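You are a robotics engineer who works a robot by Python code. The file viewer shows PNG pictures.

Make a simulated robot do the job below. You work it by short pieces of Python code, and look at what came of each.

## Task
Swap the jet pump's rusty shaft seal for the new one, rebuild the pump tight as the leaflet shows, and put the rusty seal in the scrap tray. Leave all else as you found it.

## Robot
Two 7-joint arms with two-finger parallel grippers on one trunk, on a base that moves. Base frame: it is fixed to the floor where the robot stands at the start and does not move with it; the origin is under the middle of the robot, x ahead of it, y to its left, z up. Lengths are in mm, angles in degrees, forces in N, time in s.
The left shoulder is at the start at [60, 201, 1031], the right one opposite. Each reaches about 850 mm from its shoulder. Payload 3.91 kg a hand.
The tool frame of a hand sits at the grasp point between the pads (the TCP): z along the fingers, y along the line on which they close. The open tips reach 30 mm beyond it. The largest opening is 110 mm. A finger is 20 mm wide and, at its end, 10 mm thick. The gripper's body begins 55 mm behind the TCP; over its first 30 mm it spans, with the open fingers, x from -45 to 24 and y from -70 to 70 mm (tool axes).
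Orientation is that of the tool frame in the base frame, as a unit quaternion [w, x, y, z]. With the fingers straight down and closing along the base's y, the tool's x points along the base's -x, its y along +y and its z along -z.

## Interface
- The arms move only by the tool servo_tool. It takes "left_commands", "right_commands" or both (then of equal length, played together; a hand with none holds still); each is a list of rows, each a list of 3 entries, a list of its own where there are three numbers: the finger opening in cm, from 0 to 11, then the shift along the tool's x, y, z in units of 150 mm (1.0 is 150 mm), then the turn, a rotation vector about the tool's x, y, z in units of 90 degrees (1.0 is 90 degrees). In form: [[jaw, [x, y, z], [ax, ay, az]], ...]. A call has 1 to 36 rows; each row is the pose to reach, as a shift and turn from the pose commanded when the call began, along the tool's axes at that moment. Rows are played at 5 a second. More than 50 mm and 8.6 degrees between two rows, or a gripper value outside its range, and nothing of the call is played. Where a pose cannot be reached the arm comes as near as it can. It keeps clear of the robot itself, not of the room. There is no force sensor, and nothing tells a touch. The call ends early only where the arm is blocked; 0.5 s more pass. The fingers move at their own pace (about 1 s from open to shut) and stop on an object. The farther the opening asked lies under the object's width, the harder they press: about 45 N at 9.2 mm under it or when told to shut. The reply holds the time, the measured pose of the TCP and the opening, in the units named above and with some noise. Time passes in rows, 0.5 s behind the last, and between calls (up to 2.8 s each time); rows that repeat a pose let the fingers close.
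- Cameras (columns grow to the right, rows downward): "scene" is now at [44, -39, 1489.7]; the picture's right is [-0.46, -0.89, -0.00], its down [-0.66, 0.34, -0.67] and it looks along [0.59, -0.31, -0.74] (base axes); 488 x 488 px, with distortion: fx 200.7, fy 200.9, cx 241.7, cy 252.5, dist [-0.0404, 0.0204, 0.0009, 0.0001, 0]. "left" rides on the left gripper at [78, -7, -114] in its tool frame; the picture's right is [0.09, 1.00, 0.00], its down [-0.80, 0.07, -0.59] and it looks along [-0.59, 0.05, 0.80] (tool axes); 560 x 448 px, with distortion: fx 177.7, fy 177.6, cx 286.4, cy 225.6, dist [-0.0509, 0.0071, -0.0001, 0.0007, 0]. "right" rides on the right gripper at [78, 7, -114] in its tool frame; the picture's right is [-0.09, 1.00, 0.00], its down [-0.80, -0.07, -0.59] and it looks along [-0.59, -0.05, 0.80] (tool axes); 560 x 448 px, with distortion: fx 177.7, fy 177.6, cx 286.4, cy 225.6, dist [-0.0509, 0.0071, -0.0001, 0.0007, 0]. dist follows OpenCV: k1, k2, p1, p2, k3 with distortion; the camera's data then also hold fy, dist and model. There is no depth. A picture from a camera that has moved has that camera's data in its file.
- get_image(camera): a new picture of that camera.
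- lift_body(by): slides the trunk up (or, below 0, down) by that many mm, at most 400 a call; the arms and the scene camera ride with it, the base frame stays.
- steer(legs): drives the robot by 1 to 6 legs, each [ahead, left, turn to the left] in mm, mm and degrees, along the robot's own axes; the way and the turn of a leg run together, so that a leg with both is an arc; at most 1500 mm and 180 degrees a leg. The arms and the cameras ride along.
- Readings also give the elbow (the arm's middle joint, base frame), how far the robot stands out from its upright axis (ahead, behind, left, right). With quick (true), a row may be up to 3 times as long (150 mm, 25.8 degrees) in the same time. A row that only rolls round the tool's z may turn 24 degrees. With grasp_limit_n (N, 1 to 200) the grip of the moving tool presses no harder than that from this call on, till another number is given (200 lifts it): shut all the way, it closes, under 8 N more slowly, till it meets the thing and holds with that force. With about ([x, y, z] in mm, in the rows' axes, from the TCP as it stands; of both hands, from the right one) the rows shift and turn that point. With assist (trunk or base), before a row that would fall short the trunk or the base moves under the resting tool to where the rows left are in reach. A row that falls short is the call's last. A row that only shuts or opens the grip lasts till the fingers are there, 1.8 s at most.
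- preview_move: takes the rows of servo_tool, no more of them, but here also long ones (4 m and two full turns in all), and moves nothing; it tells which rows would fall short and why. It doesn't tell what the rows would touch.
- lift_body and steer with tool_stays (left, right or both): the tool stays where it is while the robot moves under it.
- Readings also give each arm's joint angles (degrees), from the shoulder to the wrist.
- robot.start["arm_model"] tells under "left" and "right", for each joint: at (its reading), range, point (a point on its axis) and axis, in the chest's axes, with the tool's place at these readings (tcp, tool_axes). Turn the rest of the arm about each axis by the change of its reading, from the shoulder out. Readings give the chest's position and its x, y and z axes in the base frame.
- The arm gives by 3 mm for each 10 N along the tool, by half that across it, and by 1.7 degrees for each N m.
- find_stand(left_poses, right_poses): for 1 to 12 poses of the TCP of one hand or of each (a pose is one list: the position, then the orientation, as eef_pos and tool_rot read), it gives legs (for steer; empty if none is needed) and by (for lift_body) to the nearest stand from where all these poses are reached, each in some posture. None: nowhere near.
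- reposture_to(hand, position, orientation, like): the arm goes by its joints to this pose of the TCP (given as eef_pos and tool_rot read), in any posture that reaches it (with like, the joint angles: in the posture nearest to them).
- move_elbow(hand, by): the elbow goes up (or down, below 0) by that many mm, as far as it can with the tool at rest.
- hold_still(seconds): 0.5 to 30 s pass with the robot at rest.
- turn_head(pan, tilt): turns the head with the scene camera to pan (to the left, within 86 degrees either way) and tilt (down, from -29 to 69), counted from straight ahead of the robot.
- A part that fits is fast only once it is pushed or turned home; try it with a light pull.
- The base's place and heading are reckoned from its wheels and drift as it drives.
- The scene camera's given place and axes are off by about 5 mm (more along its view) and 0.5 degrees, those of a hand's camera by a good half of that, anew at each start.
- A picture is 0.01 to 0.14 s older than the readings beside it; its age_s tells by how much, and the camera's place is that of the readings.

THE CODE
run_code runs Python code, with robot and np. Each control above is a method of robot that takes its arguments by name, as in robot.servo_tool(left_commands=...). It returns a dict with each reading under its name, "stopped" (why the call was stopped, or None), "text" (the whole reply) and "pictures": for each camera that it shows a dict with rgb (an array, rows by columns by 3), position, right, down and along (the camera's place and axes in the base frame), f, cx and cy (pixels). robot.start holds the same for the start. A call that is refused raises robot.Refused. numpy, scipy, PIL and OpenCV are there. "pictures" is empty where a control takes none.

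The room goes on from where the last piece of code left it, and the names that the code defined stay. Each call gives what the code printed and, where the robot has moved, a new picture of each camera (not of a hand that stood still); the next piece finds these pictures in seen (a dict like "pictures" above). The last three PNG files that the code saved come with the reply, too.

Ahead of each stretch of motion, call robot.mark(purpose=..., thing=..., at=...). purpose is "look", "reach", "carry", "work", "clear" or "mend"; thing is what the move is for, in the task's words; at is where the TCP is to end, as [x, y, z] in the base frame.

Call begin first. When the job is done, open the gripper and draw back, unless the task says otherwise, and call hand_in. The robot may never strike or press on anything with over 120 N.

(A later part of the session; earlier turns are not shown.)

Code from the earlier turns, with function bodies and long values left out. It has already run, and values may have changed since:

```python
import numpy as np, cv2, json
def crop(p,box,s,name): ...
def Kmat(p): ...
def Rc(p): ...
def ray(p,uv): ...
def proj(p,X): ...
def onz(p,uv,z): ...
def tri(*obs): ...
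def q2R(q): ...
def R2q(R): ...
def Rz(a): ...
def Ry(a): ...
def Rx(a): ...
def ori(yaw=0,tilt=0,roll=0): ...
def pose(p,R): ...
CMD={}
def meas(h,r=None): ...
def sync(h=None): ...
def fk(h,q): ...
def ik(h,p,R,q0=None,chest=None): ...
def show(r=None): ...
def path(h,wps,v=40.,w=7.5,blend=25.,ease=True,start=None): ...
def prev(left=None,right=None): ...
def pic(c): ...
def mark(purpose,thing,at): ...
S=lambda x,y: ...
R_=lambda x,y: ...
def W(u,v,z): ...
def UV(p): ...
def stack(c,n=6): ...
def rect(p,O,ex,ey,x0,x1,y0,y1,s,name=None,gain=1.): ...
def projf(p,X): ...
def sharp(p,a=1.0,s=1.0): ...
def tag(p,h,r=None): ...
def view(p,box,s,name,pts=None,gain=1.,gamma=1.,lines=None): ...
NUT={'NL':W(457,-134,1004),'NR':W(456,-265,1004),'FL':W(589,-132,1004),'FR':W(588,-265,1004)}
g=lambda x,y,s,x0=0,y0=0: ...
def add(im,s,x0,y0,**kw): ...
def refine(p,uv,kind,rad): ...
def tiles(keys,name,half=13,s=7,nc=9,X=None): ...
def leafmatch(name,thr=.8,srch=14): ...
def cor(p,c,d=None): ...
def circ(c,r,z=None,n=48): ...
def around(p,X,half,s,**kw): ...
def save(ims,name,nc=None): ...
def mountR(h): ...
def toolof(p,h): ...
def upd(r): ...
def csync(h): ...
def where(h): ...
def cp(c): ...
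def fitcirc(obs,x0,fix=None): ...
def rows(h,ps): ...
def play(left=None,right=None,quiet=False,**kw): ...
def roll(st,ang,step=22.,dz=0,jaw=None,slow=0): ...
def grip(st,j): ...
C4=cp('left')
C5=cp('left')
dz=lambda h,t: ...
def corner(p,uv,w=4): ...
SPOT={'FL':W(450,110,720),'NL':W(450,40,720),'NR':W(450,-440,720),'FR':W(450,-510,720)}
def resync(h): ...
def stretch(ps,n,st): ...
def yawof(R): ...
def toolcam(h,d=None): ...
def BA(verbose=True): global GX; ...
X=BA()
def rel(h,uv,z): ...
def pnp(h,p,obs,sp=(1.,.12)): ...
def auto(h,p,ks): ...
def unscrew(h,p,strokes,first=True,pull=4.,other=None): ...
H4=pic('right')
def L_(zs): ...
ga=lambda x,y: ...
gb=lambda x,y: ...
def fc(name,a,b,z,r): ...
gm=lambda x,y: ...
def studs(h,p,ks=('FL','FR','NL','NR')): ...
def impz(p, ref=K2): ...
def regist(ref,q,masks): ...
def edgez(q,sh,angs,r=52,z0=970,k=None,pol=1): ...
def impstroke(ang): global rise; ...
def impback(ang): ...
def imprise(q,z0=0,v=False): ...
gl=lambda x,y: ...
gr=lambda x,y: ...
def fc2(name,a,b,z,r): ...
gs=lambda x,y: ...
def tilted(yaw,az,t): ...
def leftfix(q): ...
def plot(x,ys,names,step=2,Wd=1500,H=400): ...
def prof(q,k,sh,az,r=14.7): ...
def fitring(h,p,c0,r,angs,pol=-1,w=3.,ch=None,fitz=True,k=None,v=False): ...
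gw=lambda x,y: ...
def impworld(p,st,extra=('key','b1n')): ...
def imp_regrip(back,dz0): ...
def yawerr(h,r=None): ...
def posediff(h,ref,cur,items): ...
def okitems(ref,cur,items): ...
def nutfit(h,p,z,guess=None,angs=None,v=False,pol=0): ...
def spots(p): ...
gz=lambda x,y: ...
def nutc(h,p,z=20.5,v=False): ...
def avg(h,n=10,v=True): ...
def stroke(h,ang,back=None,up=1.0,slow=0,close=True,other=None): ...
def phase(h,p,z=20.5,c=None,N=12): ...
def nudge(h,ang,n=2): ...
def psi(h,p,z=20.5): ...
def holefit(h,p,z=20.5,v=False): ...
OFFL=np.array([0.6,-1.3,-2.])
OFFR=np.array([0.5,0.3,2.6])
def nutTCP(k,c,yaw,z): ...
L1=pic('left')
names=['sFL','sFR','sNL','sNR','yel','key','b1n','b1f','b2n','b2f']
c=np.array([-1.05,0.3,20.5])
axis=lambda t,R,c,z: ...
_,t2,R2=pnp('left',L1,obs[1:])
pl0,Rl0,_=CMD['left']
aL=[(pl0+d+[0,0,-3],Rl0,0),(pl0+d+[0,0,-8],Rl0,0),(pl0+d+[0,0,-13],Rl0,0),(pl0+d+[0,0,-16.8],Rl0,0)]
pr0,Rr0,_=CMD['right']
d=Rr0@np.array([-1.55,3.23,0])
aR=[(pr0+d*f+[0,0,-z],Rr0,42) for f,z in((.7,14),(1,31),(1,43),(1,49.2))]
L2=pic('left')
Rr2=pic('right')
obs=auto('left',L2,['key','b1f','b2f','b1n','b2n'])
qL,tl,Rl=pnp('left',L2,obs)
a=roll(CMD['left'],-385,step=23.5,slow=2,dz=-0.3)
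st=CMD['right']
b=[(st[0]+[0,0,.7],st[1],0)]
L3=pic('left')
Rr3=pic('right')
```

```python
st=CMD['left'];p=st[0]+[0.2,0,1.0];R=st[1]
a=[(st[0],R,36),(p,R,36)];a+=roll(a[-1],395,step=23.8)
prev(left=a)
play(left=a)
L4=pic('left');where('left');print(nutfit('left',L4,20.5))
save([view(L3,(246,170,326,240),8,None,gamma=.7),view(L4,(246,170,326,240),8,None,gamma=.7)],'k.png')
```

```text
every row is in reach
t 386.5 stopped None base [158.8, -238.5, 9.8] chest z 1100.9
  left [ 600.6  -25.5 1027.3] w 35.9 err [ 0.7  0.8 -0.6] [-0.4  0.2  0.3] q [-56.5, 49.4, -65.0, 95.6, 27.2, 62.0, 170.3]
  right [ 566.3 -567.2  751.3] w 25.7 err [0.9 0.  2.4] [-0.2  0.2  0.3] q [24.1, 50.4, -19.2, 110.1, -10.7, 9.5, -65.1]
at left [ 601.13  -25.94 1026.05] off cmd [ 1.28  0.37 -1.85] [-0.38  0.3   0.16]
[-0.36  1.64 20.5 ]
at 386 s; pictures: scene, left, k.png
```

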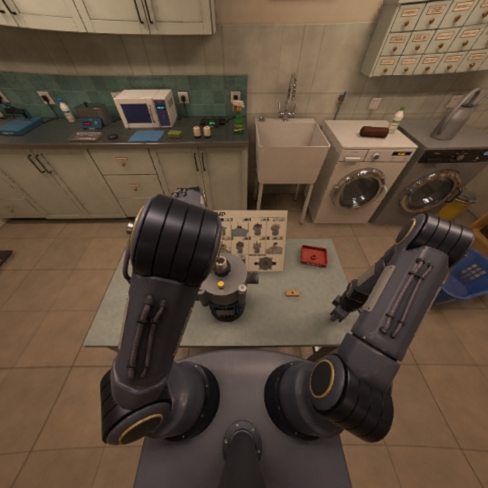

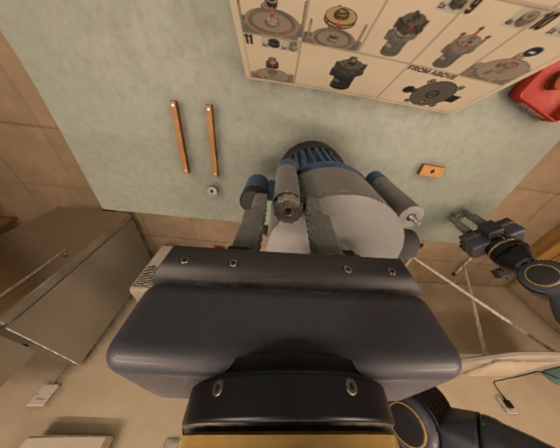

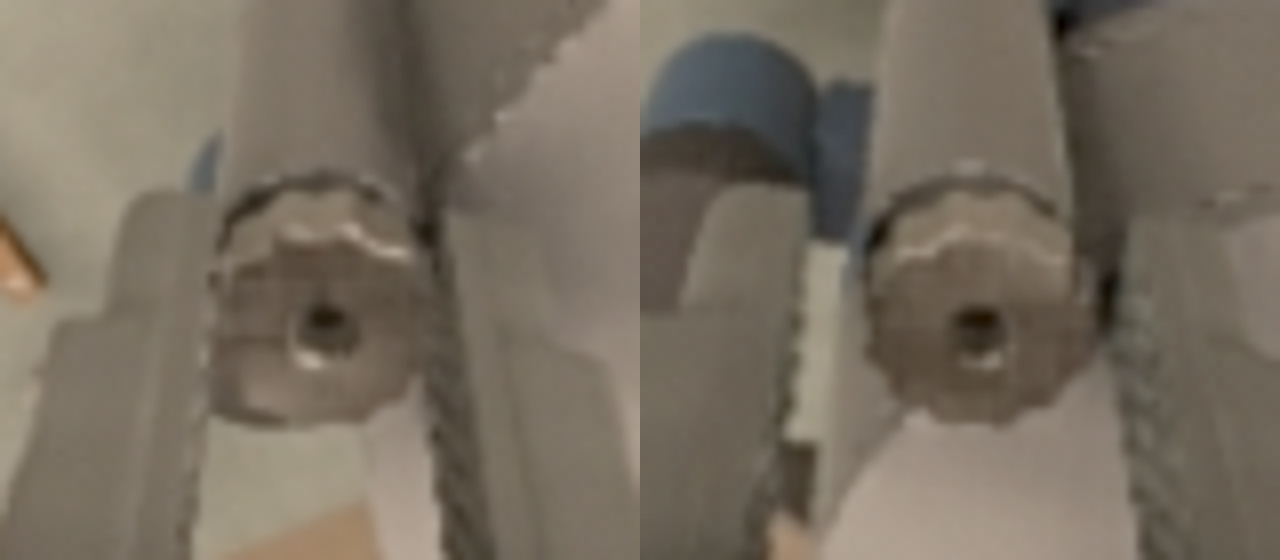

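```python
def stroke(h,ang,back=None,up=1.0,d=None,step=23.5):
    st=CMD[h];a=[]
    if d is not None: a=[(st[0]+np.array(d),st[1],st[2])]
    a+=grip(a[-1] if a else st,0)
    a+=roll(a[-1],-ang,step=step,dz=-ang/360)
    r=play(**{h:a},quiet=True);t,Rm=meas(h)
    print('stroke',r['clock'],r['stopped'],t,'w',r[h+'_gripper_width'],'err',t-CMD[h][0],'yawerr',yawerr(h),r[h+'_joint angles'])
    k=pic(h)
    if r['stopped'] or back is None or r[h+'_gripper_width']<20: return k
    p=CMD[h][0]+[0,0,up];R=CMD[h][1]
    a=[(CMD[h][0],R,36)]
    a+=[(p,q[1],36) for q in roll(a[-1],back,step=23.8)] if up==0 else [(p,R,36)]+roll((p,R,36),back,step=23.8)
    play(**{h:a})
    return k
L5=stroke('left',393,393,d=[-.3,-1.4,0])
L6=pic('left');where('left');print(nutfit('left',L6,20.5))
save([view(L5,(246,170,326,240),8,None,gamma=.7),view(L6,(246,170,326,240),8,None,gamma=.7)],'k.png')
```

```text
stroke 391.1 None [ 599.3  -28.3 1026.1] w 24.1 err [-0.25 -0.59 -0.71] yawerr [-0.09 -0.2 ] [2.6, 33.9, 25.0, 95.7, -36.0, 65.5, -172.7]
t 395.6 stopped None base [158.8, -238.6, 9.8] chest z 1100.9
  left [ 600.8  -28.1 1026.4] w 36.1 err [ 1.2 -0.4 -1.4] [-0.1  0.2  0.3] q [-58.1, 51.8, -68.1, 95.6, 30.5, 63.2, 168.3]
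  right [ 566.3 -567.7  751. ] w 25.7 err [ 0.9 -0.5  2.1] [-0.2  0.2  0.3] q [24.2, 50.4, -19.2, 110.1, -10.7, 9.5, -65.1]
at left [ 601.38  -29.41 1027.29] off cmd [ 1.82 -1.7  -0.52] [-0.17  0.17  0.37]
[ 0.44 -0.75 20.5 ]
at 396 s; pictures: scene, k.png
```

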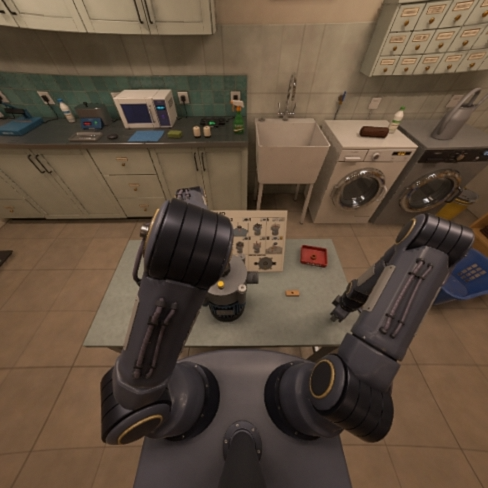

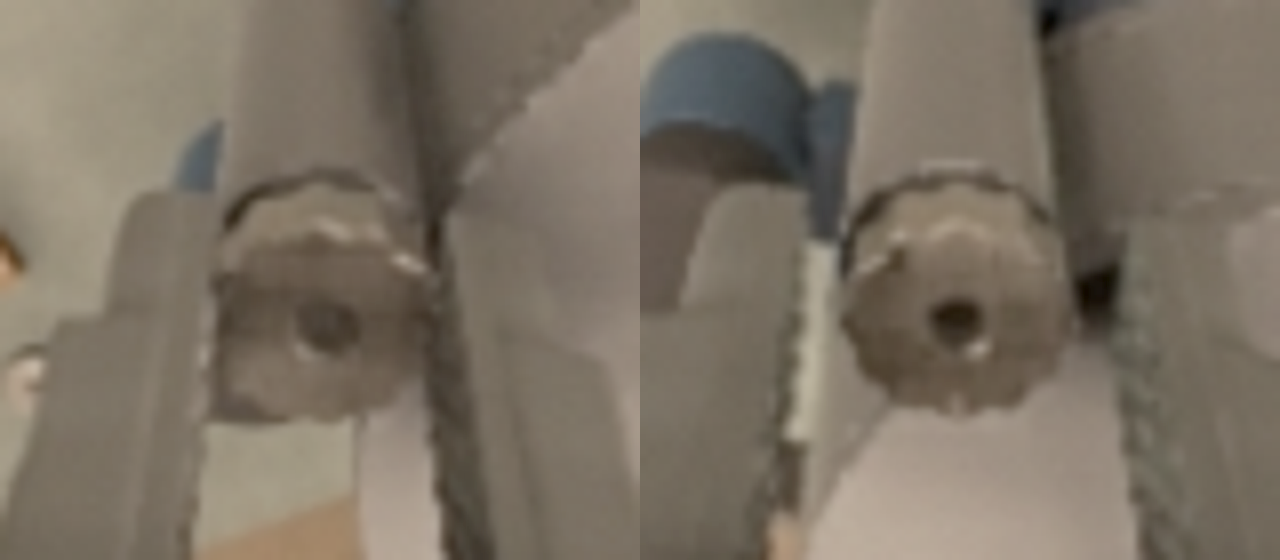

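```python
L7=stroke('left',285,d=[0,.5,-1.0])
print(psi('left',L7),*holefit('left',L7))
save([view(L7,(246,170,326,240),8,None,gamma=.8),view(C4,(246,170,326,240),8,None,gamma=.8)],'k.png')
```

```text
stroke 399.5 None [ 600.3  -27.2 1025. ] w 25.0 err [ 0.75  0.01 -1.02] yawerr [0.41 0.49] [-14.7, 31.8, 0.5, 95.6, -22.1, 60.4, -75.0]
(np.float64(28.2), np.float64(-92.5), np.float64(-0.7), np.float64(10.3)) [  0.54  -0.06   3.73   2.03   1.28 190.18  -1.54   2.06  37.43 214.02
   0.54] 10.0
at 399 s; pictures: scene, left, k.png
```

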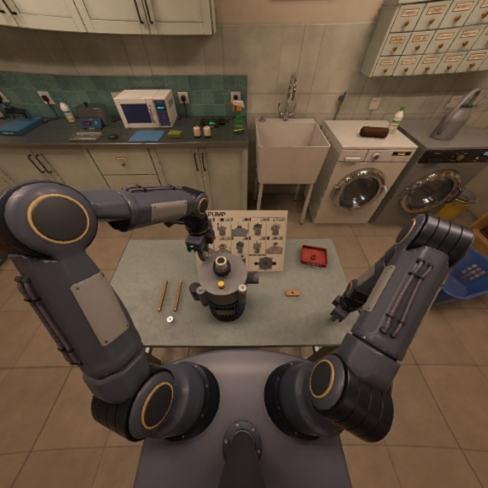

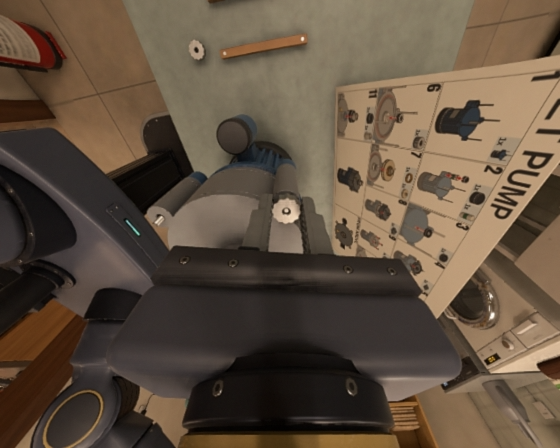

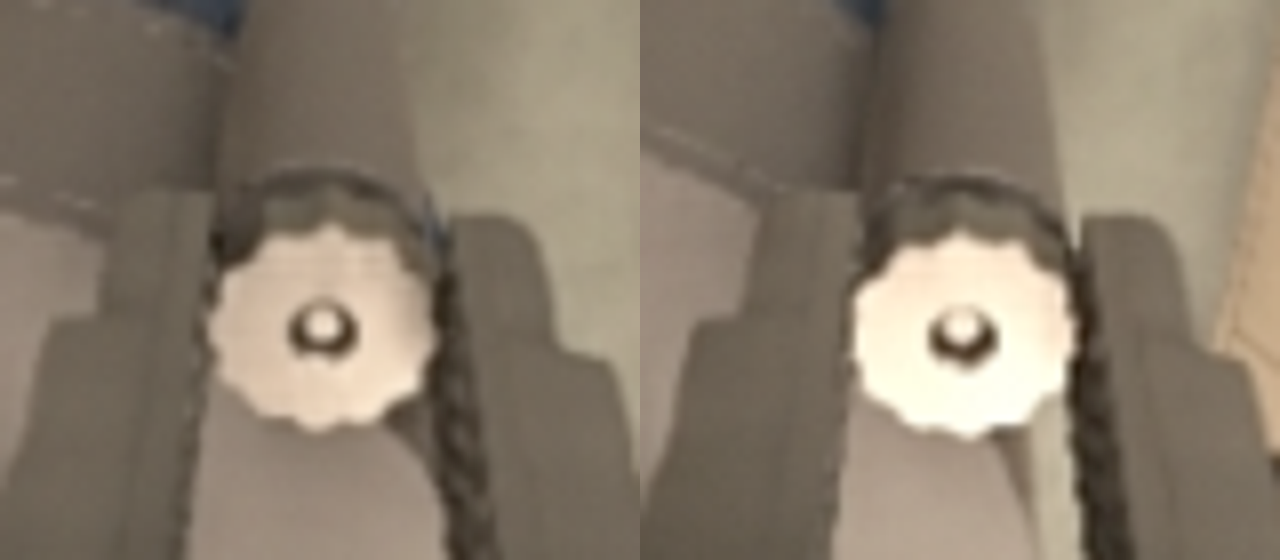

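```python
L8=nudge('left',52,4);print(psi('left',L8),*holefit('left',L8))
save([view(L7,(246,170,326,240),8,None,gamma=.8),view(L8,(246,170,326,240),8,None,gamma=.8)],'k.png')
```

```text
nudge 400.7 None [ 599.6  -29.  1025.1] w 25.0 err [ 0.05 -1.79 -0.77] yawerr [0.53 0.37] phase (np.float64(0.1), np.float64(1.3)) yaw -145 [-7.9, 32.0, 10.2, 95.8, -27.8, 61.9, -122.4]
(np.float64(5.3), np.float64(-144.6), np.float64(0.1), np.float64(1.3)) [   0.37    0.31    2.87    2.47    0.19   72.07   -1.74    0.95 -106.45
   69.8     0.73] 9.1
at 401 s; pictures: scene, left, k.png
```

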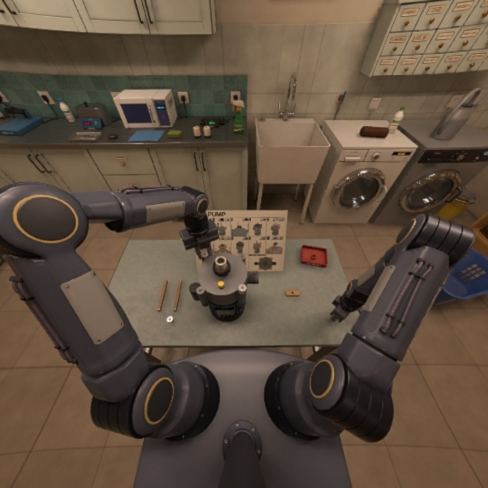

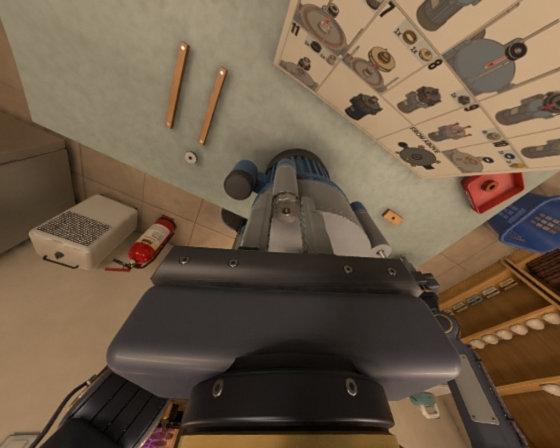

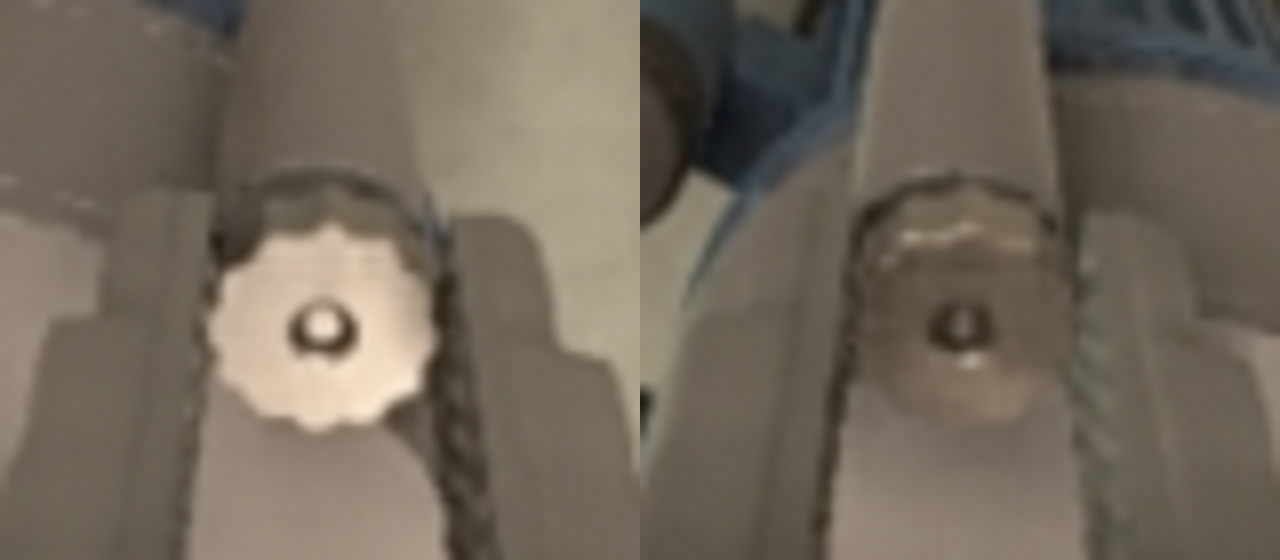

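```python
L9=nudge('left',26,2);print(psi('left',L9))
L10=nudge('left',26,2);print(psi('left',L10))
save([view(q,(246,170,326,240),8,None,gamma=.8) for q in(L8,L9,L10)],'k.png')
```

```text
nudge 401.5 None [ 599.8  -29.5 1025. ] w 25.0 err [ 0.25 -2.29 -0.8 ] yawerr [0.4  0.31] phase (np.float64(-14.4), np.float64(1.5)) yaw -171 [-3.9, 32.6, 15.8, 95.7, -30.9, 63.2, -146.0]
(np.float64(23.7), np.float64(-170.7), np.float64(-14.4), np.float64(1.5))
nudge 402.4 None [ 601.1  -27.9 1025.7] w 25.0 err [ 1.55 -0.69 -0.03] yawerr [0.32 0.32] phase (np.float64(-13.9), np.float64(0.4)) yaw 163 [0.1, 33.3, 21.4, 95.9, -34.0, 64.1, -169.7]
(np.float64(27.2), np.float64(163.3), np.float64(-13.9), np.float64(0.4))
at 402 s; pictures: scene, left, k.png
```

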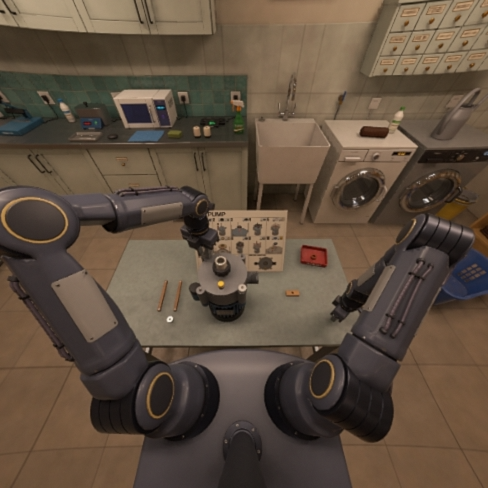

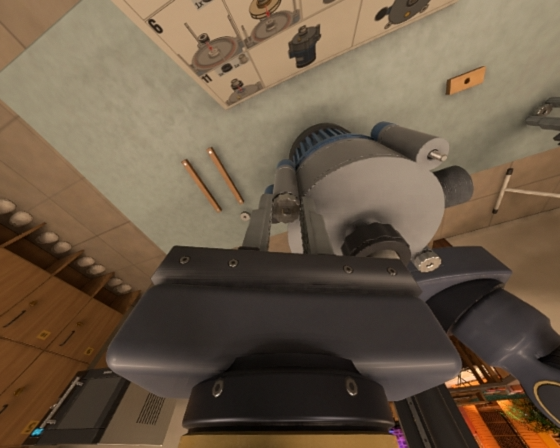

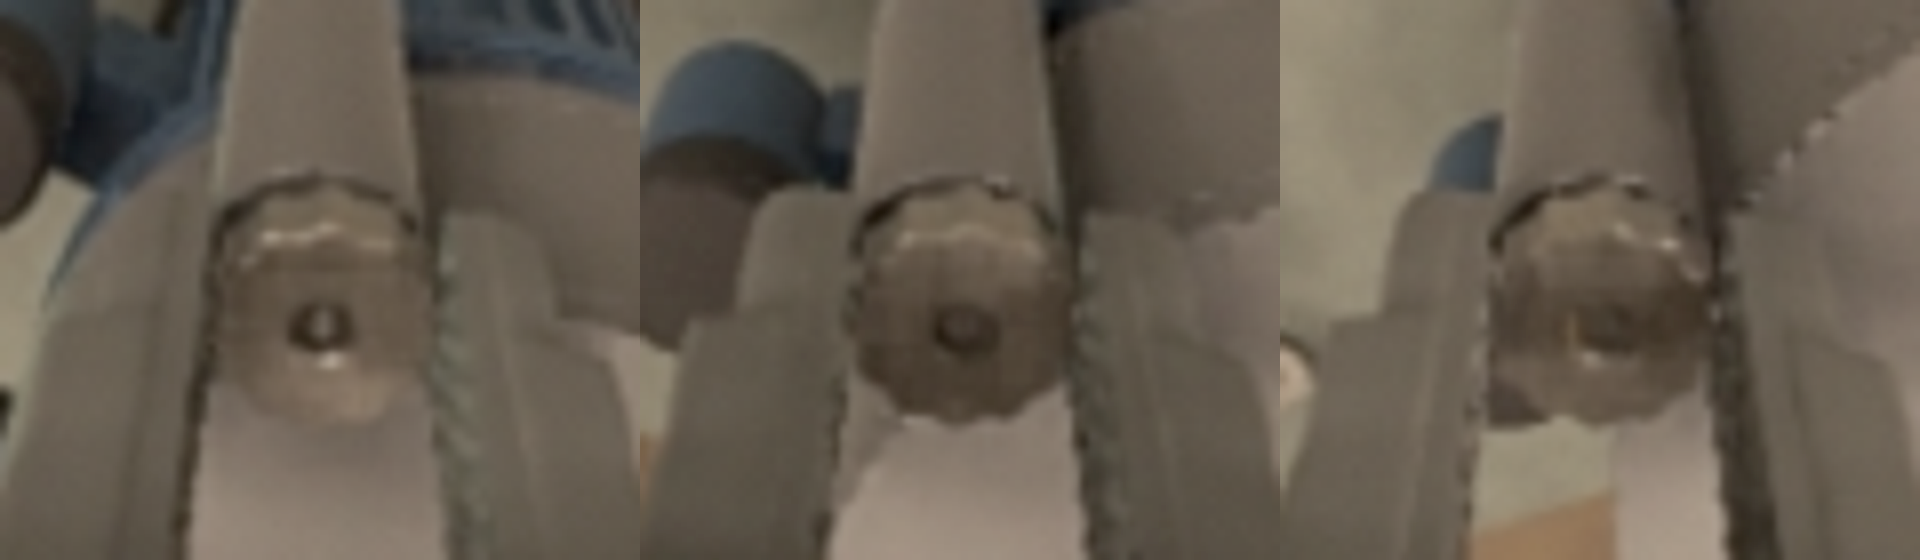

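```python
e0=yawerr('left');play(left=grip(CMD['left'],36),quiet=True);e1=yawerr('left');print('lag held',e0,'free',e1)
play(left=roll(CMD['left'],170,step=23.8),quiet=True)
L11=pic('left');print('free',yawerr('left'),psi('left',L11),*holefit('left',L11),nutfit('left',L11,20.5),meas('left')[0])
save([view(q,(246,170,326,240),8,None,gamma=.8) for q in(L10,L11)],'k.png')
```

```text
lag held [0.32 0.32] free [-0.25 -0.15]
free [0.29 0.31] (np.float64(13.5), np.float64(-26.7), np.float64(-10.2), np.float64(2.6)) [  0.64   0.06   3.73   1.99   1.43 130.3   -0.54  -0.62  30.51 143.75
   0.52] 8.5 [ 0.69 -0.54 20.5 ] [ 600.4  -28.  1024.3]
at 405 s; pictures: scene, left, k.png
```

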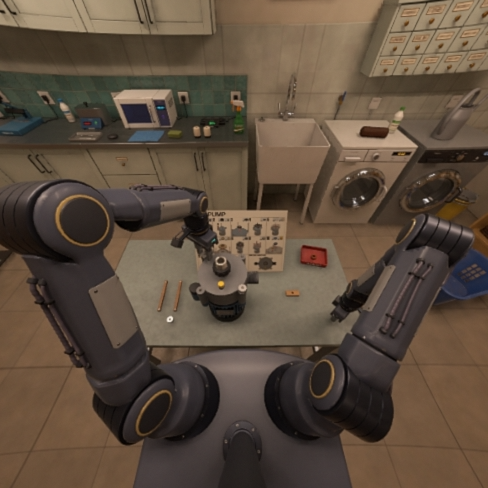

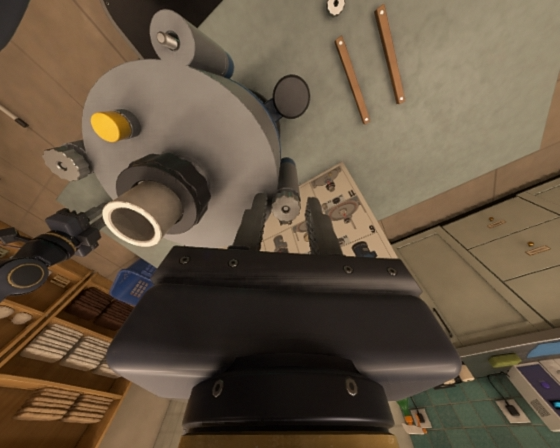

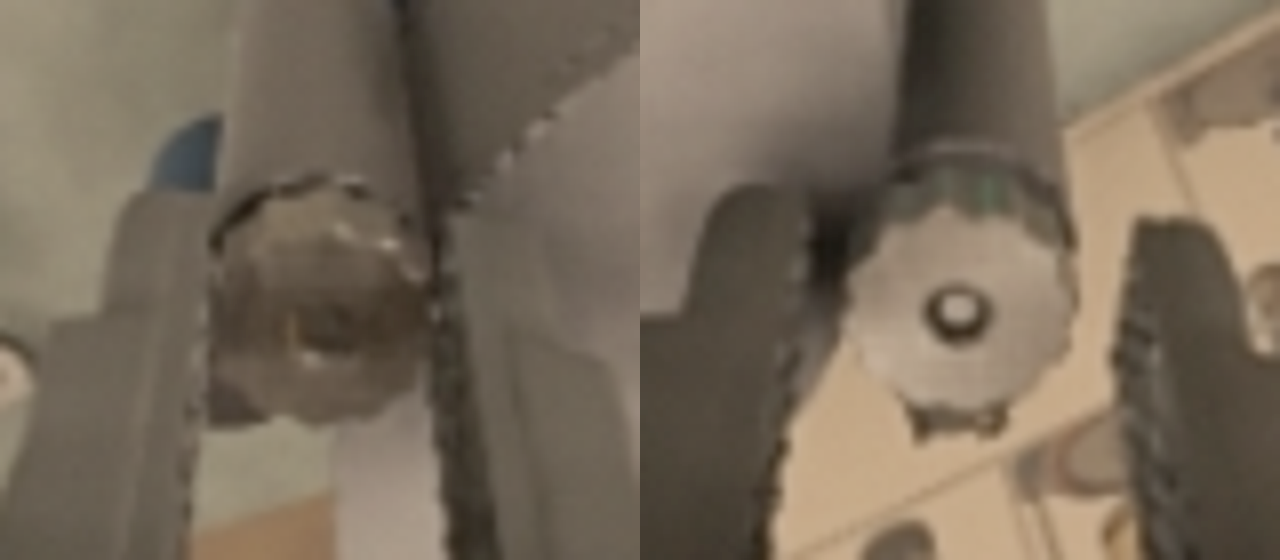

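```python
L12=stroke('left',66,step=17)
print(psi('left',L12),*holefit('left',L12));print(psi('left',L7),*holefit('left',L7))
save([view(q,(246,170,326,240),8,None,gamma=.8) for q in(L7,L12)],'k.png')
```

```text
stroke 407.1 None [ 600.   -28.  1024.3] w 24.0 err [ 0.45 -0.79 -1.24] yawerr [1.06 0.98] [-14.9, 31.6, 0.4, 96.0, -22.2, 59.8, -74.2]
(np.float64(8.3), np.float64(-92.0), np.float64(-10.3), np.float64(10.2)) [  0.41   0.01   3.76   2.01   1.07 209.88  -1.72   2.08  44.74 230.89
   0.48] 9.3
(np.float64(28.2), np.float64(-92.5), np.float64(-0.7), np.float64(10.3)) [  0.54  -0.06   3.73   2.03   1.28 190.18  -1.54   2.06  37.43 214.02
   0.54] 10.0
at 407 s; pictures: scene, left, k.png
```

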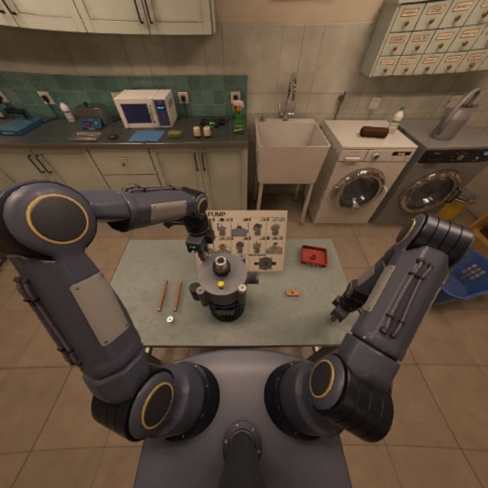

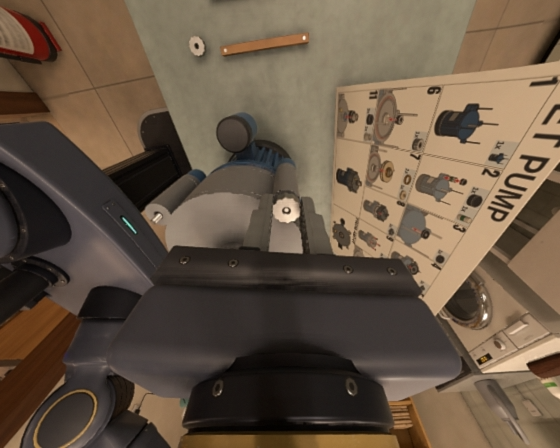

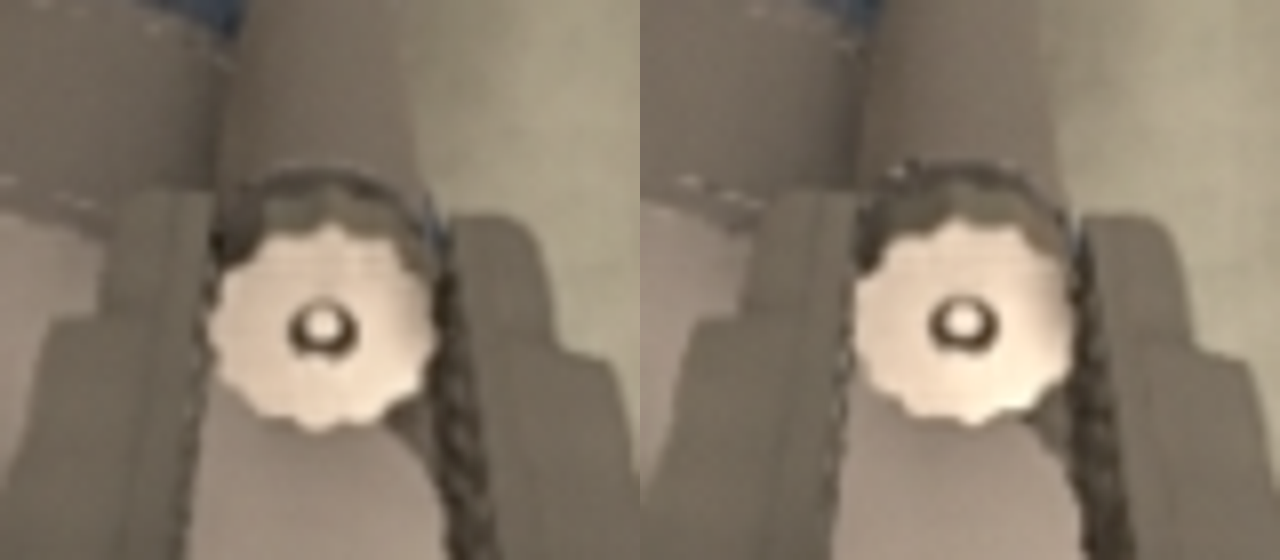

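```python
print({k:UV(X[k]) for k in('b1n','b2n','b1f','b2f')},X['b1n'],X['b2n'],UV(SPOT['NL']),UV(SPOT['FL']))
q=cor(L1,'left')
print('leaflet foot',onz(q,(238,88),720),onz(q,(451,80),720))
cR=(-0.1,-0.25)
tR=nutTCP('FR',cR,248,1042)-OFFR
pr0=CMD['right'][0]
aR=path('right',[(pr0+[0,3,75],ori(68),0),([580,-330,1040],ori(175),0),([615,-182,1074],ori(230),0),(tR,ori(248),0)],v=[35,46,42,20],w=8.1,blend=30)
st=CMD['left'];s1=(st[0],st[1],38)
tL=np.array([*SPOT['NL'][:2],800])-OFFL
aL=[s1]+path('left',[(st[0]+[0,2,42],ori(-85),38),([510,90,1045],ori(-35),38),(tL+[6,0,60],ori(40),38),(tL,ori(55),38)],v=[30,46,46,30],w=8.0,blend=30,start=s1)
print(len(aL),len(aR))
aR2=[tuple(CMD['right'])]+aR
aL2=[s1]+stretch(aL[1:],len(aR)-3,s1)
aL2+= [aL2[-1]]*(len(aR2)-len(aL2))
for x,y in zip(aL2,aR2): print(x[0].round(),round(yawof(x[1])),y[0].round(),round(yawof(y[1])),round(np.linalg.norm(x[0]-y[0])))
prev(left=aL2,right=aR2)
```

```text
{'b1n': array([498. ,  26.8, 729.1]), 'b2n': array([498. ,  97. , 729.7]), 'b1f': array([631.8,  25.7, 733. ]), 'b2f': array([631.9,  97.3, 730.1])} [485.34 114.57 729.07] [472.98 183.67 729.66] [450.5  37.9 720. ] [449.4 109.3 719.5]
leaflet foot [686.9   75.65 720.  ] [ 758.49 -340.8   720.  ]
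22 26
[ 600.  -27. 1026.] -93 [ 565. -567.  749.] 50 608
[ 600.  -27. 1040.] -90 [ 565. -567.  767.] 54 606
[ 597.  -23. 1059.] -85 [ 565. -565.  800.] 62 602
[ 588.  -10. 1064.] -79 [ 566. -559.  827.] 70 597
[ 576.    5. 1062.] -72 [ 567. -542.  844.] 78 589
[ 564.   21. 1058.] -65 [ 568. -525.  860.] 86 581
[ 551.   37. 1055.] -58 [ 569. -507.  876.] 94 574
[ 539.   53. 1052.] -51 [ 570. -490.  892.] 102 567
[ 526.   69. 1049.] -44 [ 571. -473.  908.] 110 562
[ 515.   83. 1044.] -37 [ 572. -455.  924.] 118 555
[ 506.   92. 1033.] -30 [ 573. -438.  940.] 126 542
[ 499.   94. 1016.] -23 [ 574. -421.  956.] 134 524
[493.  97. 999.] -16 [ 575. -403.  972.] 141 508
[487. 100. 982.] -9 [ 577. -386.  988.] 149 494
[480. 102. 965.] -2 [ 578. -369. 1004.] 157 483
[474. 105. 948.] 5 [ 579. -351. 1020.] 165 474
[468. 108. 931.] 12 [ 580. -334. 1035.] 173 467
[462. 110. 914.] 19 [ 584. -314. 1044.] -179 460
[455. 113. 897.] 26 [ 589. -292. 1049.] -171 453
[449. 116. 880.] 32 [ 594. -271. 1054.] -163 448
[443. 118. 861.] 39 [ 599. -250. 1058.] -155 445
[440. 118. 838.] 46 [ 604. -228. 1063.] -147 445
[437. 118. 814.] 52 [ 609. -207. 1068.] -139 448
[436. 118. 802.] 55 [ 614. -187. 1071.] -131 444
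[436. 118. 802.] 55 [ 618. -173. 1061.] -123 431
[436. 118. 802.] 55 [ 621. -163. 1046.] -116 416
[436. 118. 802.] 55 [ 622. -159. 1039.] -112 409
every row is in reach
at 407 s; pictures: scene
```

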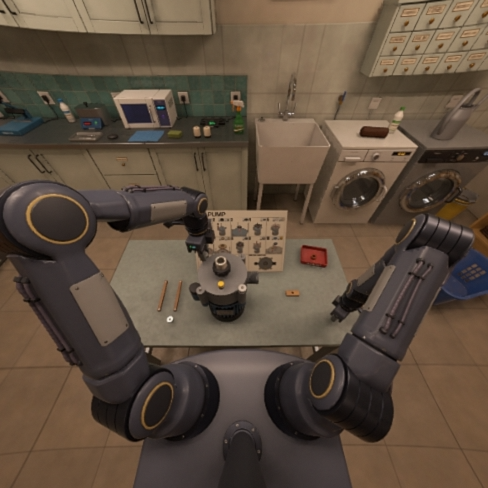

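```python
mark('carry','knurled nut to the far-right stud',tR+OFFR)
play(left=aL2,right=aR2)
F1_=pic('right');Ll1=pic('left')
q=cor(F1_,'right')
view(q,(0,0,560,260),3,'r.png',pts=[X[k] for k in names if k in X])
t,R=toolof(Ll1,'left');t=(t+meas('left')[0])/2
cl=nutc('left',Ll1,t[2]-732);print('left',t,cl,t+R@cl[0])
view(cor(Ll1,'left'),(180,100,400,260),5,'l.png',pts=[[*SPOT['NL'][:2],732]]);
```

```text
t 414.1 stopped None base [158.8, -238.6, 9.8] chest z 1101.3
  left [435.6 117.3 800.8] w 37.8 err [-0.5 -1.1 -1.2] [-0.4  0.3  0.2] q [1.9, 46.5, -26.6, 124.0, 3.8, 5.9, 21.7]
  right [ 622.1 -157.9 1040.6] w 25.7 err [0.1 0.6 1.2] [-0.1 -0.2  0.2] q [4.8, 56.0, 59.5, 86.2, -59.8, 85.6, -172.4]
left [435.77 117.32 800.1 ] (array([-2.15, -0.45, 68.1 ]), array([-2.29, -0.42, 68.1 ])) [437.14 118.47 731.99]
at 414 s; pictures: scene, right, left, r.png, l.png
```

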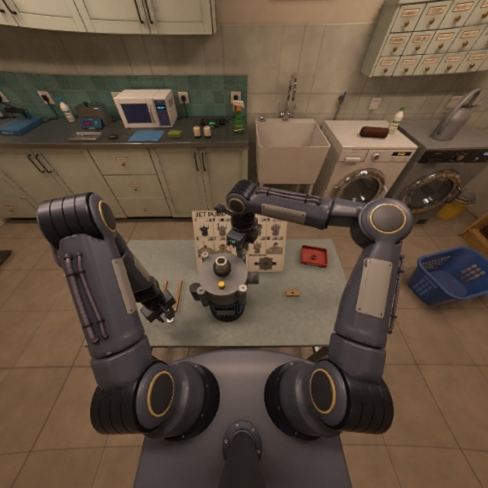

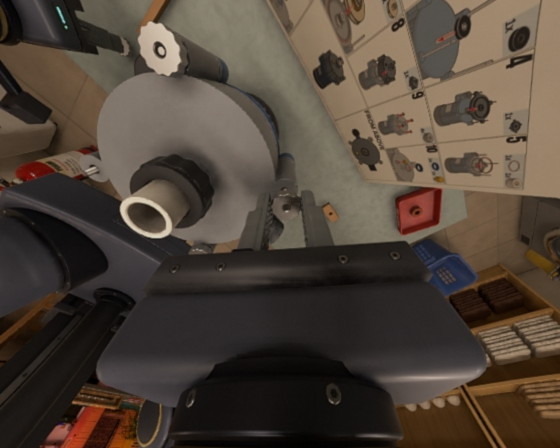

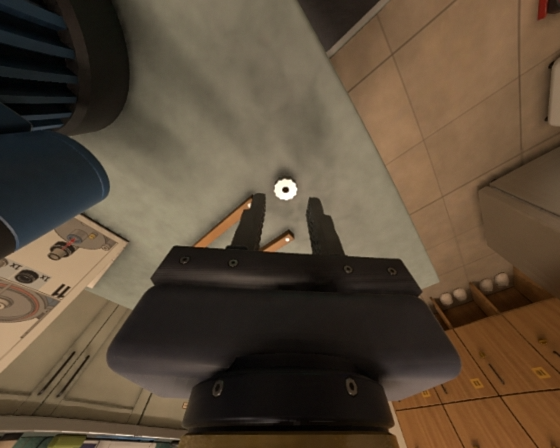

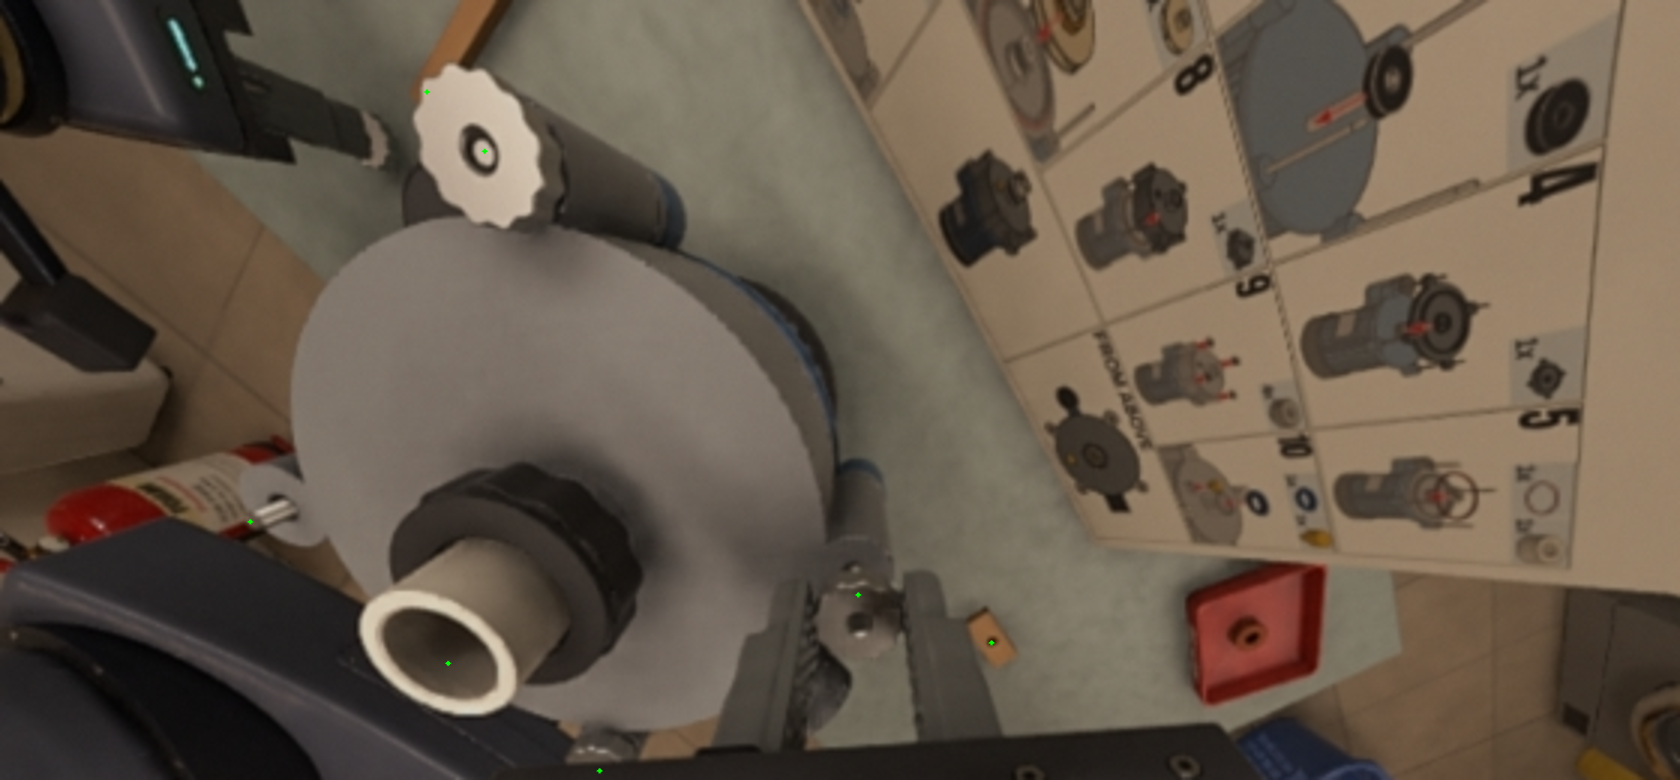

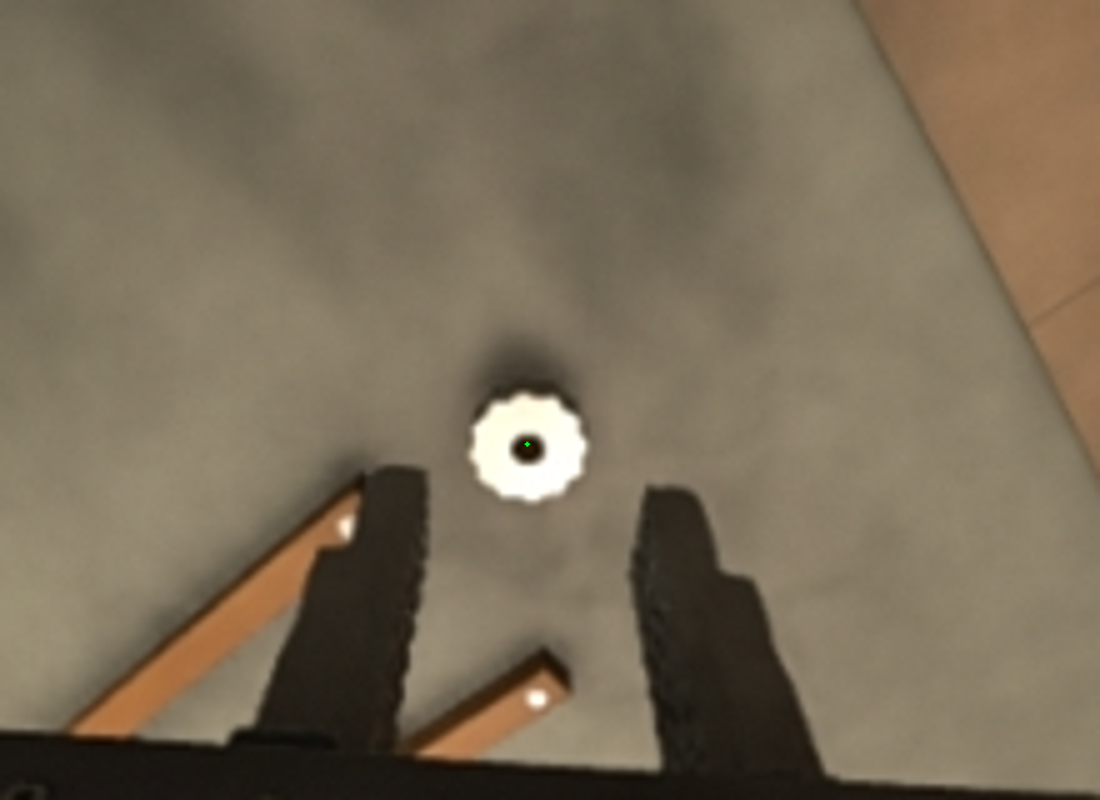

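```python
uFL=refine(F1_,(160.6,49.9),'spot',4.5)
obs=[('sFL',uFL),('sNL',(83.6,173.0))]+auto('right',F1_,['key'])
print(obs)
qR,tr,Rr_=pnp('right',F1_,obs)
cr=np.array([-0.1,-0.25,20.0])
print('nut bottom at',tr+Rr_@(cr+[0,0,12]),'stud',X['sFR'],nutc('right',F1_,20))
obs4=auto('right',H4,['key'])+studs('right',H4,('FL',));print(obs4)
a=view(qR,(260,150,320,230),10,None,pts=[X['sFR']],gamma=.7,lines=[circ(np.r_[NUT['FR'][:2],z],r) for z,r in((992,13),(900,13))]+[circ(tr+Rr_@cr,12.8)])
b=view(qR,(60,130,120,210),10,None,pts=[X['sNL']],gamma=.7)
c_=view(qR,(130,10,190,90),10,None,pts=[X['sFL']],gamma=1)
save([a,b,c_],'k.png')
```

```text
[('sFL', array([161.29,  50.27])), ('sNL', (83.6, 173.0)), ('key', array([330.26, 213.31]))]
pnp right [ 622.6  -158.43 1042.04] off cmd [0.56 0.09 2.64] [-0.03 -0.19  0.17] res [ 0.  -0.1  0.   0.2 -0.2  0.2]
nut bottom at [ 622.44 -158.44 1010.04] stud [ 622.27 -158.21 1003.  ] (array([ 1.39,  0.57, 20.  ]), array([-0.02, -0.93, 20.  ]))
[('key', array([338.17, 211.63])), ('sFL', array([145.98,  67.78]))]
at 414 s; pictures: k.png
```

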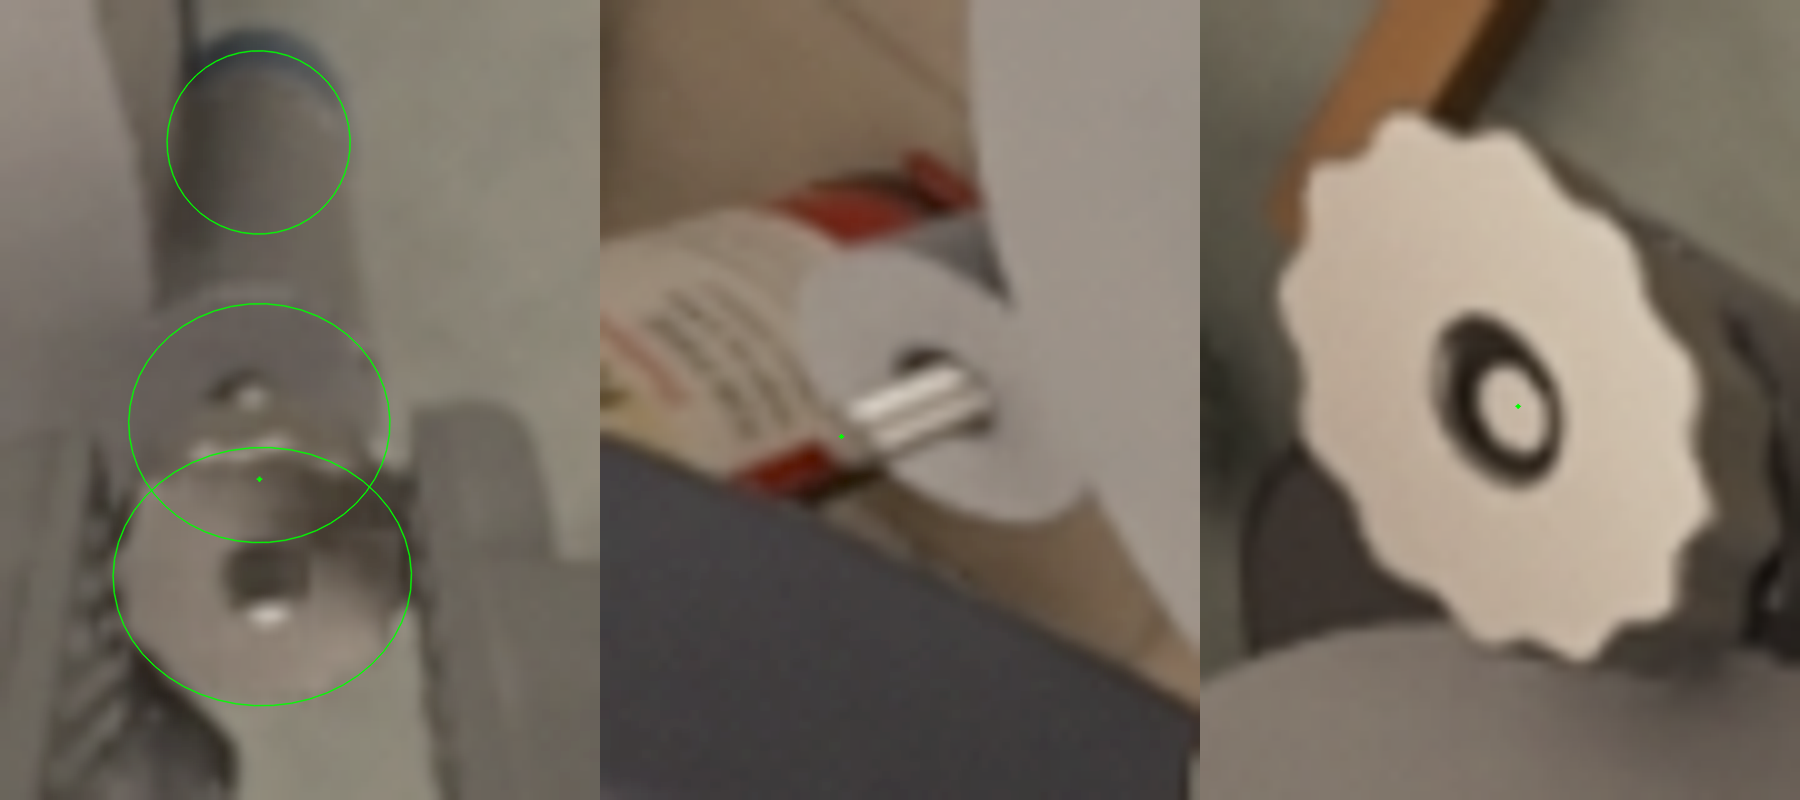

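```python
pr0,Rr0,_=CMD['right'];d=np.array([-.3,.3,0])
aR=[(pr0+d+[0,0,-z],Rr0,0) for z in(3,8,13,16.7)]
pl0,Rl0,_=CMD['left'];d=Rl0@np.array([-2.2,-.45,0])
aL=[(pl0+d*f+[0,0,-z],Rl0,38) for f,z in((.7,14),(1,30),(1,42),(1,47.7))]
mark('carry','knurled nut onto the far-right stud',[622.3,-158.2,1027])
play(left=aL,right=aR)
F2_=pic('right');Ll2=pic('left');where('left');where('right')
obs=[('sFL',refine(F2_,projf(cor(F2_,'right'),X['sFL'])[0],'spot',4.5))]+auto('right',F2_,['key'])
qR,tr,Rr_=pnp('right',F2_,obs)
print('left',nutc('left',Ll2))
save([view(F2_,(246,170,326,240),8,None,gamma=.7),view(H4,(246,170,326,240),8,None,gamma=.7),view(Ll2,(246,170,326,240),8,None)],'k.png')
```

```text
t 415.2 stopped None base [158.8, -238.5, 9.8] chest z 1101.5
  left [437.3 117.8 753. ] w 37.8 err [-0.4 -2.1 -1.3] [-0.4  0.3  0.2] q [7.4, 55.1, -22.9, 119.7, 4.1, 0.6, 21.2]
  right [ 623.3 -158.3 1027.8] w 25.6 err [ 1.6 -0.1  5.1] [ 0.1 -0.1  0.2] q [5.3, 57.0, 58.7, 87.2, -60.7, 83.8, -172.0]
at left [438.29 119.16 752.34] off cmd [ 0.56 -0.79 -1.96] [-0.44  0.21  0.2 ]
at right [ 622.7  -158.02 1026.82] off cmd [0.96 0.19 4.12] [ 0.24 -0.15  0.29]
pnp right [ 622.63 -157.38 1027.93] off cmd [0.89 0.83 5.23] [ 0.16 -0.09  0.19] res [ 0.  -0.1 -0.1  0.3]
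left (array([ 0.52,  0.29, 20.5 ]), array([ 0.51,  0.36, 20.5 ]))
at 415 s; pictures: scene, right, left, k.png
```

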